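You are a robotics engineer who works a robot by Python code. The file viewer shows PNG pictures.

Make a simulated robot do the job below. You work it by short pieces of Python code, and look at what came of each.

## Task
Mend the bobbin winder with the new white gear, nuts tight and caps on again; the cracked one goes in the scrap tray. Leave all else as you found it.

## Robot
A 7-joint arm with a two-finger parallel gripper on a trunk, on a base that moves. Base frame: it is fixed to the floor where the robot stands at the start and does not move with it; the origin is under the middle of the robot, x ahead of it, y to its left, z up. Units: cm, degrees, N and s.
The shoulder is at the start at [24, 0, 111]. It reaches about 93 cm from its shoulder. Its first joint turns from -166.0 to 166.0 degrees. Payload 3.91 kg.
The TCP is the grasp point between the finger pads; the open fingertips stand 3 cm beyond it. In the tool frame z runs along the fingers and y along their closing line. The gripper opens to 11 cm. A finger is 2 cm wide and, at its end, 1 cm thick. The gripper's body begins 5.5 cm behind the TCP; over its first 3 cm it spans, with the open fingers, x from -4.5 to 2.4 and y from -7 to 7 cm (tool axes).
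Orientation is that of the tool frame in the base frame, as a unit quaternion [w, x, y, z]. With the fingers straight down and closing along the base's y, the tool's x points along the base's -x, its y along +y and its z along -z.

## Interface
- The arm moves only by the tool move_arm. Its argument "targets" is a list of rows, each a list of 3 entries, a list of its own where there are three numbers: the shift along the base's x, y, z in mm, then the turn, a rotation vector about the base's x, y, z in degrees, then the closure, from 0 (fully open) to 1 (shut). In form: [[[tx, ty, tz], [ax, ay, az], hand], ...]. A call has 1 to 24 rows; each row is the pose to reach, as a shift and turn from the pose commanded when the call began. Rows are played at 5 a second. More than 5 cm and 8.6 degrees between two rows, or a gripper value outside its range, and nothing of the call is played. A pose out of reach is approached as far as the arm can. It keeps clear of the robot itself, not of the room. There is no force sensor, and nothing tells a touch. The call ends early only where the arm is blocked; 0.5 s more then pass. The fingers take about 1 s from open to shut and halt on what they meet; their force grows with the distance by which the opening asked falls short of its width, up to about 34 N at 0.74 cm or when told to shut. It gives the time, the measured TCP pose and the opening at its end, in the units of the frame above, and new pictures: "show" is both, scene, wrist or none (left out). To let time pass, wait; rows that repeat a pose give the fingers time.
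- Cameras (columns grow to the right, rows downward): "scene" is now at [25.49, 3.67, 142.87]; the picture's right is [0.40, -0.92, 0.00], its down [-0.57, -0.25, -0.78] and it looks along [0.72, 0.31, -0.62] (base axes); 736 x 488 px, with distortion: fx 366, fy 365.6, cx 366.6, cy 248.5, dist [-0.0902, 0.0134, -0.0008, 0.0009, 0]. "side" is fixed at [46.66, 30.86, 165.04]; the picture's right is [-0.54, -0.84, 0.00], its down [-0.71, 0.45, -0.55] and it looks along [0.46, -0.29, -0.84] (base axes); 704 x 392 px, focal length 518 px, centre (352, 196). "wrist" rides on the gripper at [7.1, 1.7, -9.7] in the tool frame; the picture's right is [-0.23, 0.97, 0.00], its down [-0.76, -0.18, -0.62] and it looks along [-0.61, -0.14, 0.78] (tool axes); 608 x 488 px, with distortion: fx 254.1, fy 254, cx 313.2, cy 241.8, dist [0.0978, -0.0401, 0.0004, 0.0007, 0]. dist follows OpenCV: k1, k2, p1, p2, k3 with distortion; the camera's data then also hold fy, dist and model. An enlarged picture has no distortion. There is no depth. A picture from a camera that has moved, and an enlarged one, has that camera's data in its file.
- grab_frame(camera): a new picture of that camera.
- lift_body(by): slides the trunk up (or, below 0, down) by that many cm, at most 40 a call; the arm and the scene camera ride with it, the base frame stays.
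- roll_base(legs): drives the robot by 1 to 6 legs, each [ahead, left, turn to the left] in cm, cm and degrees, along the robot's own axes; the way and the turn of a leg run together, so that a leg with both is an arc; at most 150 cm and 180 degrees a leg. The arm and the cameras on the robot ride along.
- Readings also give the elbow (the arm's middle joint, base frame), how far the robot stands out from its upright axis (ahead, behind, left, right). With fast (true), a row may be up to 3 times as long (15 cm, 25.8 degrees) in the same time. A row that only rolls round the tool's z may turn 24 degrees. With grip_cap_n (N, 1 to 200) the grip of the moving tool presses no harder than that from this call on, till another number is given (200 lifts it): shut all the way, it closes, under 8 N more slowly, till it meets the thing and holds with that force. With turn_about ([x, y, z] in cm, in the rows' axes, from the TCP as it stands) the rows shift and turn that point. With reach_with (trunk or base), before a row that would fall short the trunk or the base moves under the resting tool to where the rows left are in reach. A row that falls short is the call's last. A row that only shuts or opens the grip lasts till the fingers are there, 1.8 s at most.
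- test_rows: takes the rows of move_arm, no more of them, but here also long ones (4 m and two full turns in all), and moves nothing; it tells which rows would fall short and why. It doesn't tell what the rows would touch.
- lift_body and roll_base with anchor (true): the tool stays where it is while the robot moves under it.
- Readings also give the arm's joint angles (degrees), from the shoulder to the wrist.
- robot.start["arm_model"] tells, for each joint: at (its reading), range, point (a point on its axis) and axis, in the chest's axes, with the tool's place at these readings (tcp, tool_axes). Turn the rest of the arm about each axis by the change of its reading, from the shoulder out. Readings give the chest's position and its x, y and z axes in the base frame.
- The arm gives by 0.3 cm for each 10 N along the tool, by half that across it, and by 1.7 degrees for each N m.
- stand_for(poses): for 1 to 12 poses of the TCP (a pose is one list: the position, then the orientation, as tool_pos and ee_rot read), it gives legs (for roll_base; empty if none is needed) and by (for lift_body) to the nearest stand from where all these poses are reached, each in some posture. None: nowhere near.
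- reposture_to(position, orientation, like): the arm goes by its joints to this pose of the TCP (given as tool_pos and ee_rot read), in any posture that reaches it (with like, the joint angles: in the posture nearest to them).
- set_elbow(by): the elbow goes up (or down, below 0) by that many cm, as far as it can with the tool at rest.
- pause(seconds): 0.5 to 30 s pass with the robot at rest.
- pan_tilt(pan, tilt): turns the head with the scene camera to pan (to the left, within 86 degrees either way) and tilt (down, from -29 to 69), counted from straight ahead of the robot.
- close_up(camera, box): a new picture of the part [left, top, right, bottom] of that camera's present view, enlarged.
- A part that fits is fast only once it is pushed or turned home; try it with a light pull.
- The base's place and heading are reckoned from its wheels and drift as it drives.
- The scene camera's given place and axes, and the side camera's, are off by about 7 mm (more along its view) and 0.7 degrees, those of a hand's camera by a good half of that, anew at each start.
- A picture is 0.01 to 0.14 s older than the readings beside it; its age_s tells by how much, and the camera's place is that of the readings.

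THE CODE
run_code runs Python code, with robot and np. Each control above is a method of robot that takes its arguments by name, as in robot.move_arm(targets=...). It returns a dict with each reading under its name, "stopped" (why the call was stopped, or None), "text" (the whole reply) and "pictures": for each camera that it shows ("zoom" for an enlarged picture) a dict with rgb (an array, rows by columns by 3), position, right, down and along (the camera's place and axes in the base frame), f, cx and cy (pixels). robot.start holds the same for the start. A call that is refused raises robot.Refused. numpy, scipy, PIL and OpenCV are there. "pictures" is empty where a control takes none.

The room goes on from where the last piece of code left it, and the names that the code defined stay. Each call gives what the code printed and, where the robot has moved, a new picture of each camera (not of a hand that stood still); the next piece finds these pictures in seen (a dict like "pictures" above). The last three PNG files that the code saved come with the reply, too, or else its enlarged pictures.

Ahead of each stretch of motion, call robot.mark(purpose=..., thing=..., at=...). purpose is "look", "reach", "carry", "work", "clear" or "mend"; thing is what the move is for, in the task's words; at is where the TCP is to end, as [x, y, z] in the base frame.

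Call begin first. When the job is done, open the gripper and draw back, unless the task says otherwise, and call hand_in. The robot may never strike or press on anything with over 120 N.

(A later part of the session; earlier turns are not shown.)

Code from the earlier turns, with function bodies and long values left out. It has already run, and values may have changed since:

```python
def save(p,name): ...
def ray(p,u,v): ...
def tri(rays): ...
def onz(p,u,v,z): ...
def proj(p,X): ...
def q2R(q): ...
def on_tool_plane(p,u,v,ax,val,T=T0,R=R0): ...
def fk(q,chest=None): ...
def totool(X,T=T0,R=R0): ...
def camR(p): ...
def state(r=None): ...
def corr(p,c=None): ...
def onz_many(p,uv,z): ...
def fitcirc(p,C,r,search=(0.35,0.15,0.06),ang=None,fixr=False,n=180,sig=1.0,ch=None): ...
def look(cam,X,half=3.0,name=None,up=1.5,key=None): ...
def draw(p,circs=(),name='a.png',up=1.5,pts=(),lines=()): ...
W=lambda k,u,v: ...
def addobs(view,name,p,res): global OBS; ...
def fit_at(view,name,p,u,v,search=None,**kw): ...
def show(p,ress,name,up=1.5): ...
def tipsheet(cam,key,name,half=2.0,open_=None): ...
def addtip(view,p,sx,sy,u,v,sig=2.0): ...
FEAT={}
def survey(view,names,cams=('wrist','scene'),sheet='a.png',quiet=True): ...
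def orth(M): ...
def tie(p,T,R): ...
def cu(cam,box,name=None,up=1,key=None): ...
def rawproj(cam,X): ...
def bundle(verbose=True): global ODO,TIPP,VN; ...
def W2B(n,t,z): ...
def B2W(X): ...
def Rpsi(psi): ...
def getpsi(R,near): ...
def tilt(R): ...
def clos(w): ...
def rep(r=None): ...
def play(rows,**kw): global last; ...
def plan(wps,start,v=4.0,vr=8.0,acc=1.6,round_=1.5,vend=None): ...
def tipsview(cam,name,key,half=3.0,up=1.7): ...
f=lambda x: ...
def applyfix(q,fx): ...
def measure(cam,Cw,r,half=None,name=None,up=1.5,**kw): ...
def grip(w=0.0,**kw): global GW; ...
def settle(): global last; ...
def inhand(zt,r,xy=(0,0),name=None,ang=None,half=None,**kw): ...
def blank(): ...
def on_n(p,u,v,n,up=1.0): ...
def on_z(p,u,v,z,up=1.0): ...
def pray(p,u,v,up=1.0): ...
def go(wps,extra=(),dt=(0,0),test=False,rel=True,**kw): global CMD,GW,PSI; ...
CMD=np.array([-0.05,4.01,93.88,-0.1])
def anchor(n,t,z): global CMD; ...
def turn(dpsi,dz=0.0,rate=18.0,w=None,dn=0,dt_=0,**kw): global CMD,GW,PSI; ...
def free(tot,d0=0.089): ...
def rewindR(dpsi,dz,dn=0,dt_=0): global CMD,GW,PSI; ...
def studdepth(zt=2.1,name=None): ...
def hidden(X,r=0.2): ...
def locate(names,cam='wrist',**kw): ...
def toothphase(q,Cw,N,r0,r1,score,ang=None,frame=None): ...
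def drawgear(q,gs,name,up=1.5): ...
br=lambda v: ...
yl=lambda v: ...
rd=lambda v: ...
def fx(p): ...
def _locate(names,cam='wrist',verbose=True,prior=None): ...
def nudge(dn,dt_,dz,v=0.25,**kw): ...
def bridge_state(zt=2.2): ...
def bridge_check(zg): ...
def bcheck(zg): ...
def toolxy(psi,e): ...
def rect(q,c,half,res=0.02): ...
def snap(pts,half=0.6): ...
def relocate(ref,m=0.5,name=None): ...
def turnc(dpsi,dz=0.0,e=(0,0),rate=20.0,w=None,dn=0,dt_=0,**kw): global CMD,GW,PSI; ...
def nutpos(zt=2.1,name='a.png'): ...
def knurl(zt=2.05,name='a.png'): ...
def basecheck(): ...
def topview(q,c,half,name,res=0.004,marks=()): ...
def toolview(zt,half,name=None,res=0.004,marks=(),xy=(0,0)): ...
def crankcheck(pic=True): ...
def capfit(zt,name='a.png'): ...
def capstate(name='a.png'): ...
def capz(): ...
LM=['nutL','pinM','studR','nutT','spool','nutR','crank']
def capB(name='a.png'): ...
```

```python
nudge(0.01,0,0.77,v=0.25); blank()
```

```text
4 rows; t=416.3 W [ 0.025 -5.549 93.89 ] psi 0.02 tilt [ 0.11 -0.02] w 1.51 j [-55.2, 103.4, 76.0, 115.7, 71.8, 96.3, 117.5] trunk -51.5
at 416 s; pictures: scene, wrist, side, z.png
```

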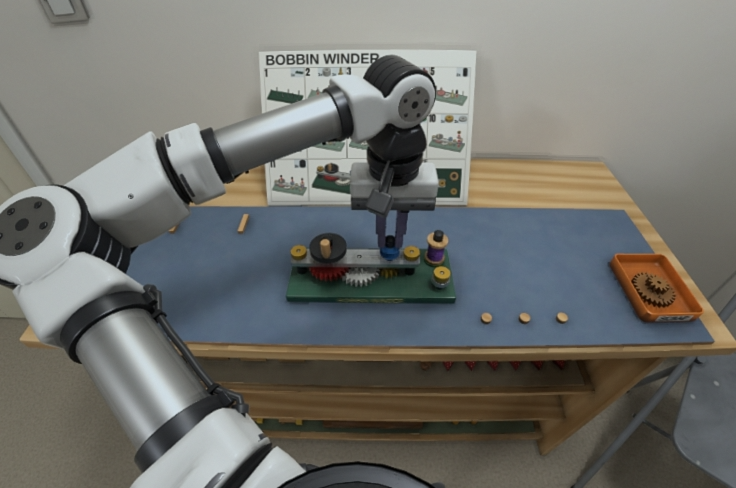

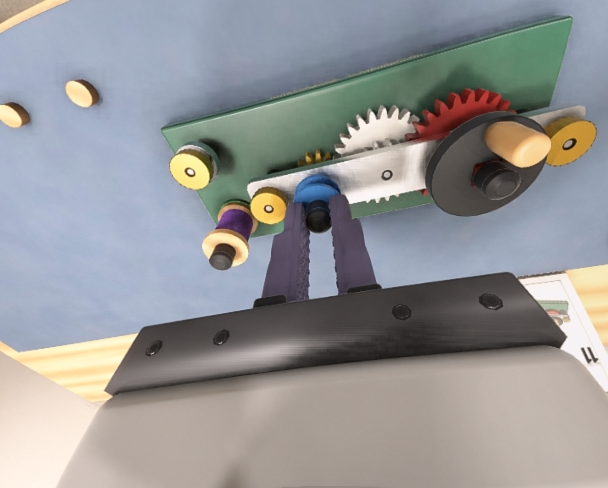

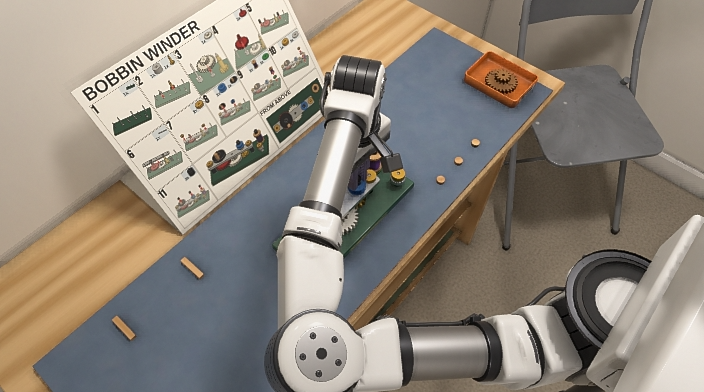

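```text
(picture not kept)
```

```python
LM=['nutL','pinM','studR','nutT','spool','nutR']
T=capB()
```

```text
locate wrist ['nutL', 'pinM', 'studR', 'nutT', 'spool', 'nutR'] d [-0.01  -0.035 -0.054] rot [-0.015 -0.003  0.031] rms 0.31
   tool seen at [ 0.016 -5.584 93.836] psi 0.04 tilt [ 0.03 -0.01] | cmd [-0.048 -5.585 94.03   0.   ]
diff 0.194
wrist circle [-0.025 -5.585 92.24 ] r 0.432 frac 0.91 rms 0.011 in tool [ 0.042 -0.001  1.596]
scene circle [ 0.027 -5.576 92.26 ] r 0.435 frac 0.72 rms 0.012
at 416 s; pictures: a.png, c.png
```

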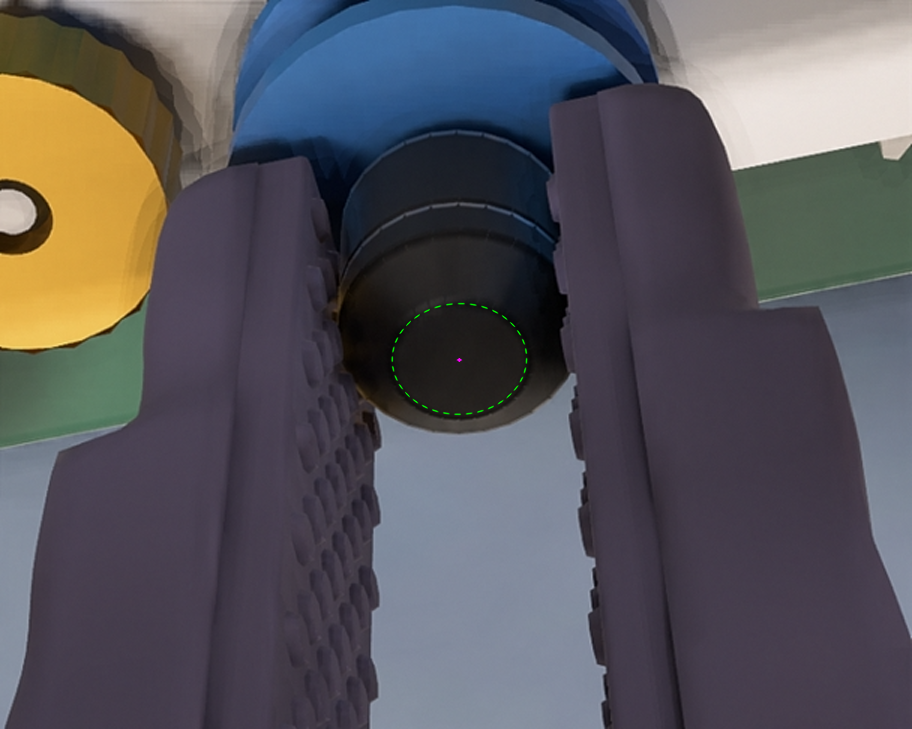

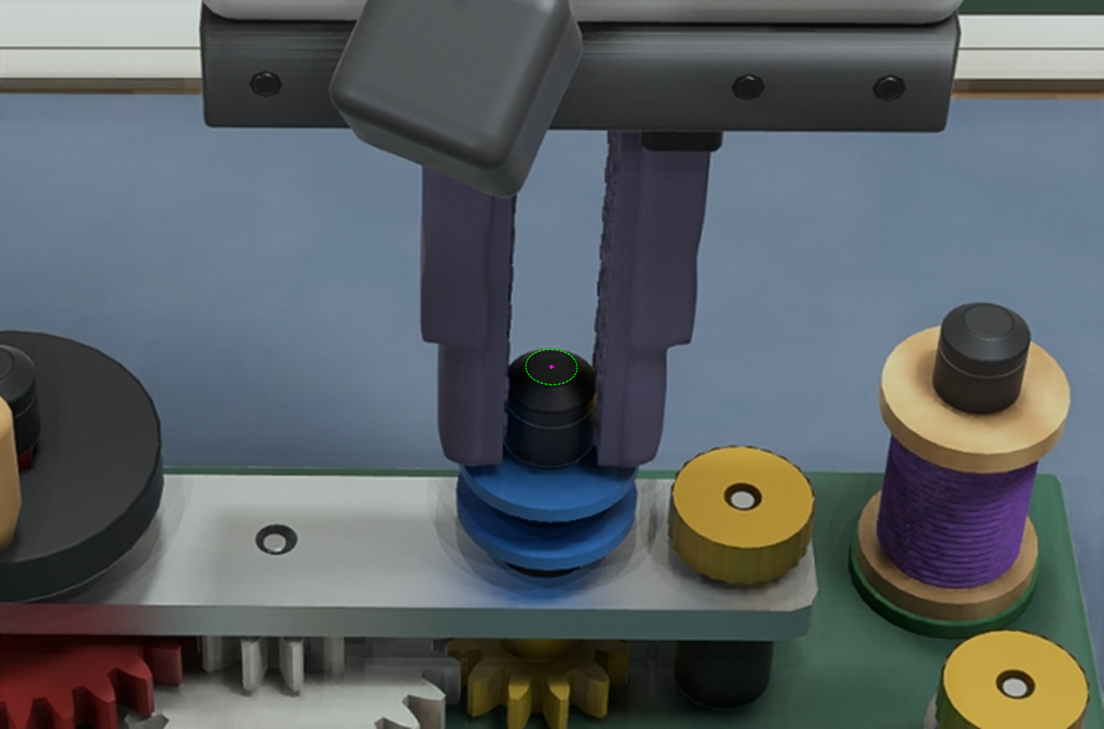

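```python
robot.mark(purpose='clear',thing='bobbin winder',at=[float(x) for x in W2B(-6,-5.6,110)])
grip(3.2)
go([(-0.048,-5.585,99.0,0,3.6),(-6,-5.6,110,0,8.0)],v=2.6,round_=2.0)
```

```text
t=417.1 W [ 0.038 -5.542 94.07 ] psi 0.02 tilt [ 0.11 -0.02] w 3.19 j [-55.2, 103.5, 76.0, 115.6, 71.7, 96.4, 117.6] trunk -51.5 
9 rows; t=419.7 W [ -5.923  -5.452 109.9  ] psi 0.15 tilt [0.24 0.08] w 8.29 j [-58.4, 114.8, 57.0, 110.0, 53.7, 108.7, 115.4] trunk -51.5
at 420 s; pictures: scene, wrist, side
```

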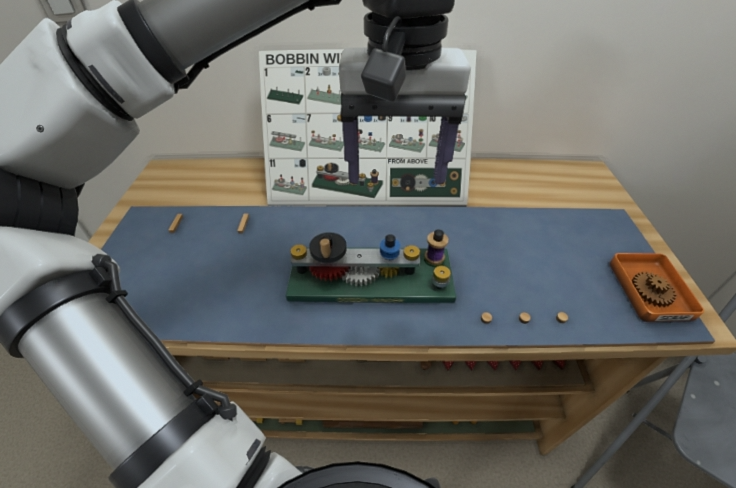

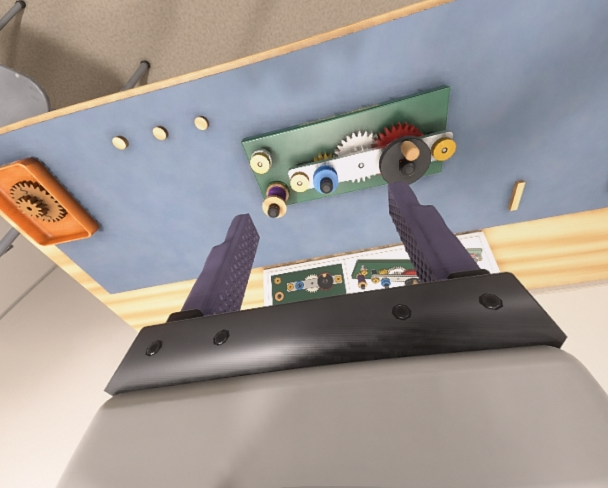

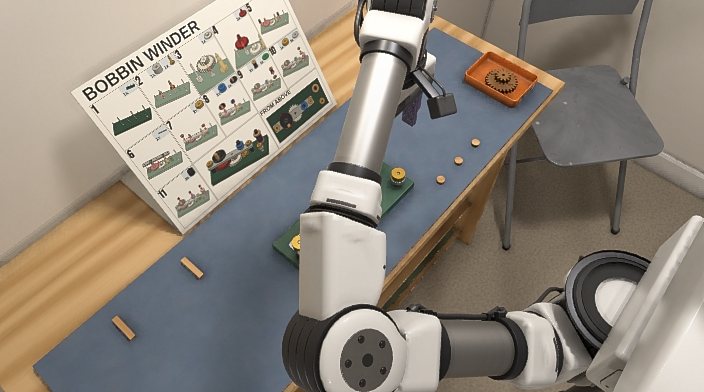

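```python
locate(['nutT','d1','d2','d3','spool','nutR','nutL'],'scene')
for nm in ['bob','crank','nutL','nutR','nutT','spool','d1','d2','d3']:
    f=FEAT[nm]; print(nm,'was',B2W(f[:3]),end=' | '); measure('scene',tuple(B2W(f[:3])),f[3],search=(0.3,0.1,0.05),fixr=True)
T,R=_locate(['nutL','nutR','nutT','spool','d1','d2'],'wrist')
for t_ in(-5.58,4.0):
    measure('scene',(0.0,t_,92.26),0.44,search=(0.15,0.05,0.03),half=3,fixr=True)
    measure('wrist',(0.0,t_,92.24),0.44,search=(0.15,0.05,0.03),half=1.5,fixr=True)
look('scene',W2B(0,-2.5,88),9.5,'a.png',1.5)
look('wrist',W2B(0,-2.5,88),12,'b.png',1.5)
cu('scene',[590,225,736,335],'c.png',1.5)
```

```text
locate scene ['nutT', 'd1', 'd2', 'd3', 'spool', 'nutR', 'nutL'] d [-0.025  0.049  0.057] rot [-0.026  0.012 -0.038] rms 0.48
bob was [-0.026 -5.585 90.491] | scene circle [-0.047 -5.61  90.491] r 1.594 frac 0.86 rms 0.008
crank was [-0.022  3.998 90.354] | scene circle [-0.008  4.015 90.354] r 2.862 frac 0.71 rms 0.012
nutL was [-0.01   8.813 89.124] | scene circle [ 0.     8.821 89.124] r 1.222 frac 0.98 rms 0.008
nutR was [-0.031 -9.088 89.174] | scene circle [-0.047 -9.094 89.174] r 1.223 frac 0.97 rms 0.008
nutT was [ -3.137 -13.686  87.786] | scene circle [ -3.153 -13.685  87.786] r 1.227 frac 0.99 rms 0.007
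spool was [  2.662 -13.491  89.291] | scene circle [  2.659 -13.498  89.291] r 1.696 frac 0.86 rms 0.008
d1 was [ -8.542 -20.495  83.606] | scene circle [ -8.541 -20.489  83.606] r 0.790 frac 1.00 rms 0.008
d2 was [ -8.55  -26.49   83.629] | scene circle [ -8.536 -26.493  83.629] r 0.790 frac 0.99 rms 0.009
d3 was [ -8.557 -32.489  83.645] | scene circle [ -8.554 -32.491  83.645] r 0.791 frac 0.98 rms 0.009
locate wrist ['nutL', 'nutR', 'nutT', 'spool', 'd1', 'd2'] d [-0.013 -0.023 -0.022] rot [-0.041  0.028 -0.028] rms 0.55
   tool seen at [ -5.936  -5.475 109.878] psi 0.02 tilt [ 0.11 -0.03] | cmd [ -6.   -5.6 110.    0. ]
scene circle [ 0.007 -5.604 92.26 ] r 0.451 frac 0.59 rms 0.012
wrist circle [-0.024 -5.578 92.24 ] r 0.412 frac 1.00 rms 0.004 in tool [-5.878 -0.095 17.65 ]
scene circle [ 0.049  4.025 92.26 ] r 0.468 frac 0.70 rms 0.012
wrist circle [-0.013  4.024 92.24 ] r 0.411 frac 1.00 rms 0.006 in tool [-5.893  9.507 17.644]
at 420 s; pictures: a.png, b.png, c.png
```

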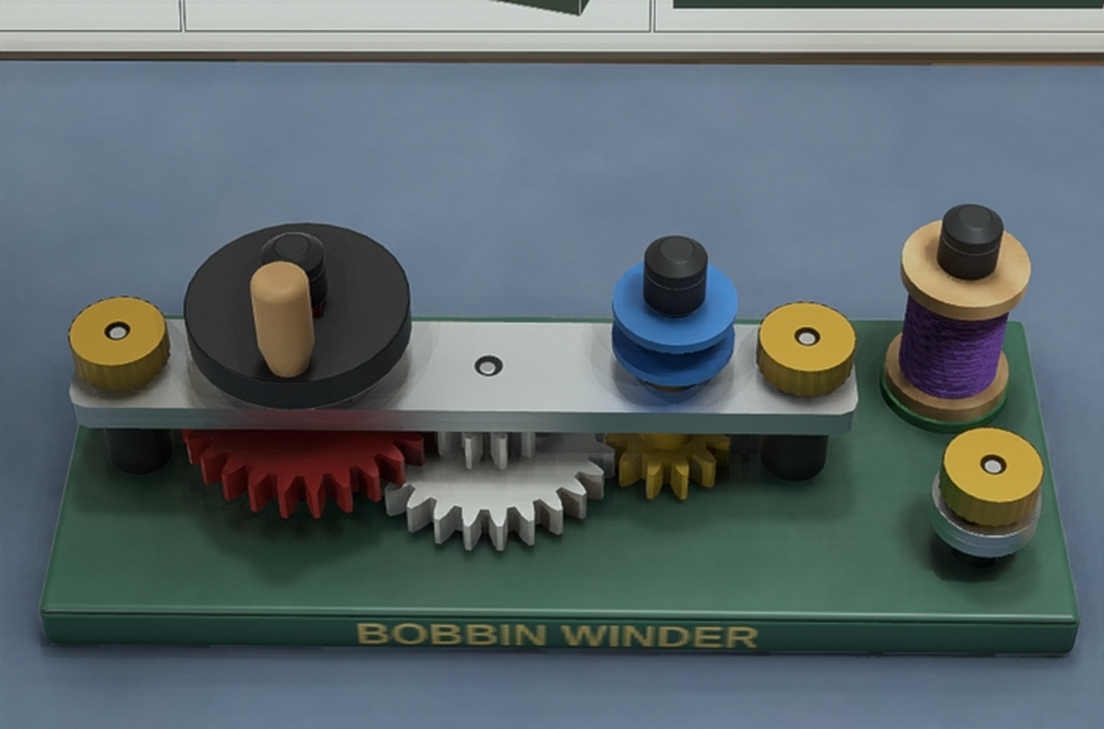

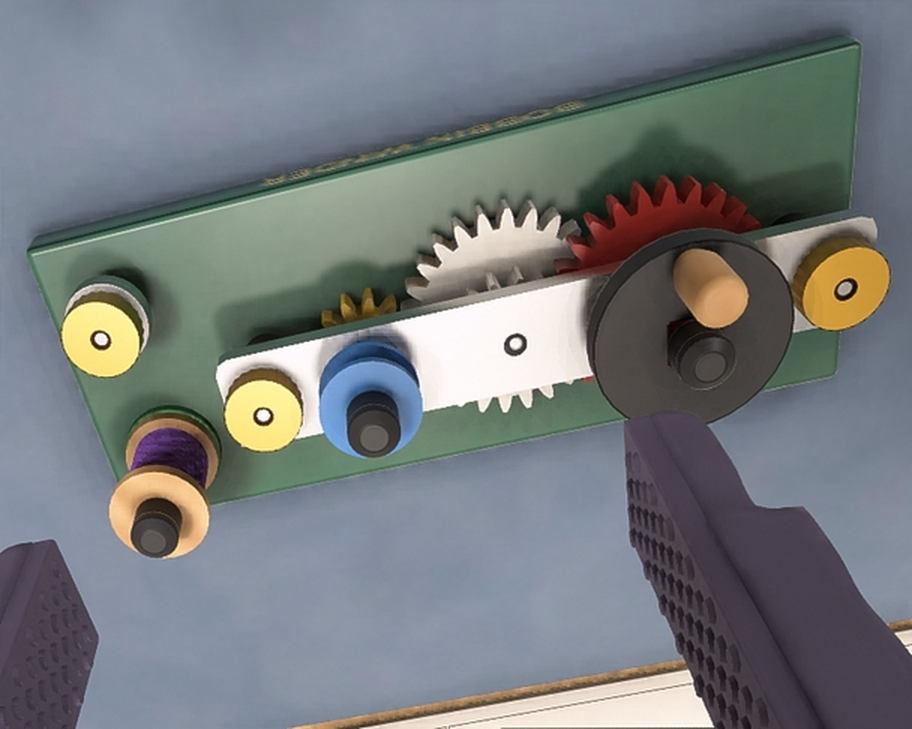

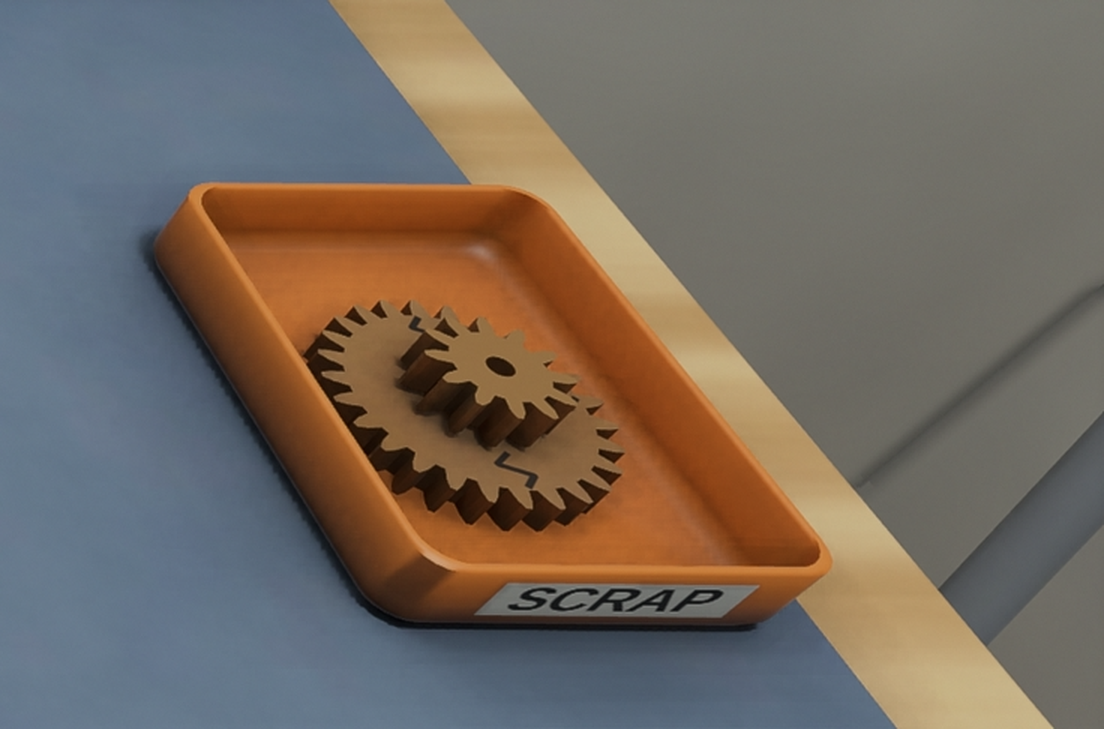

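Request:
hand_in()

```text
Handed in.
```

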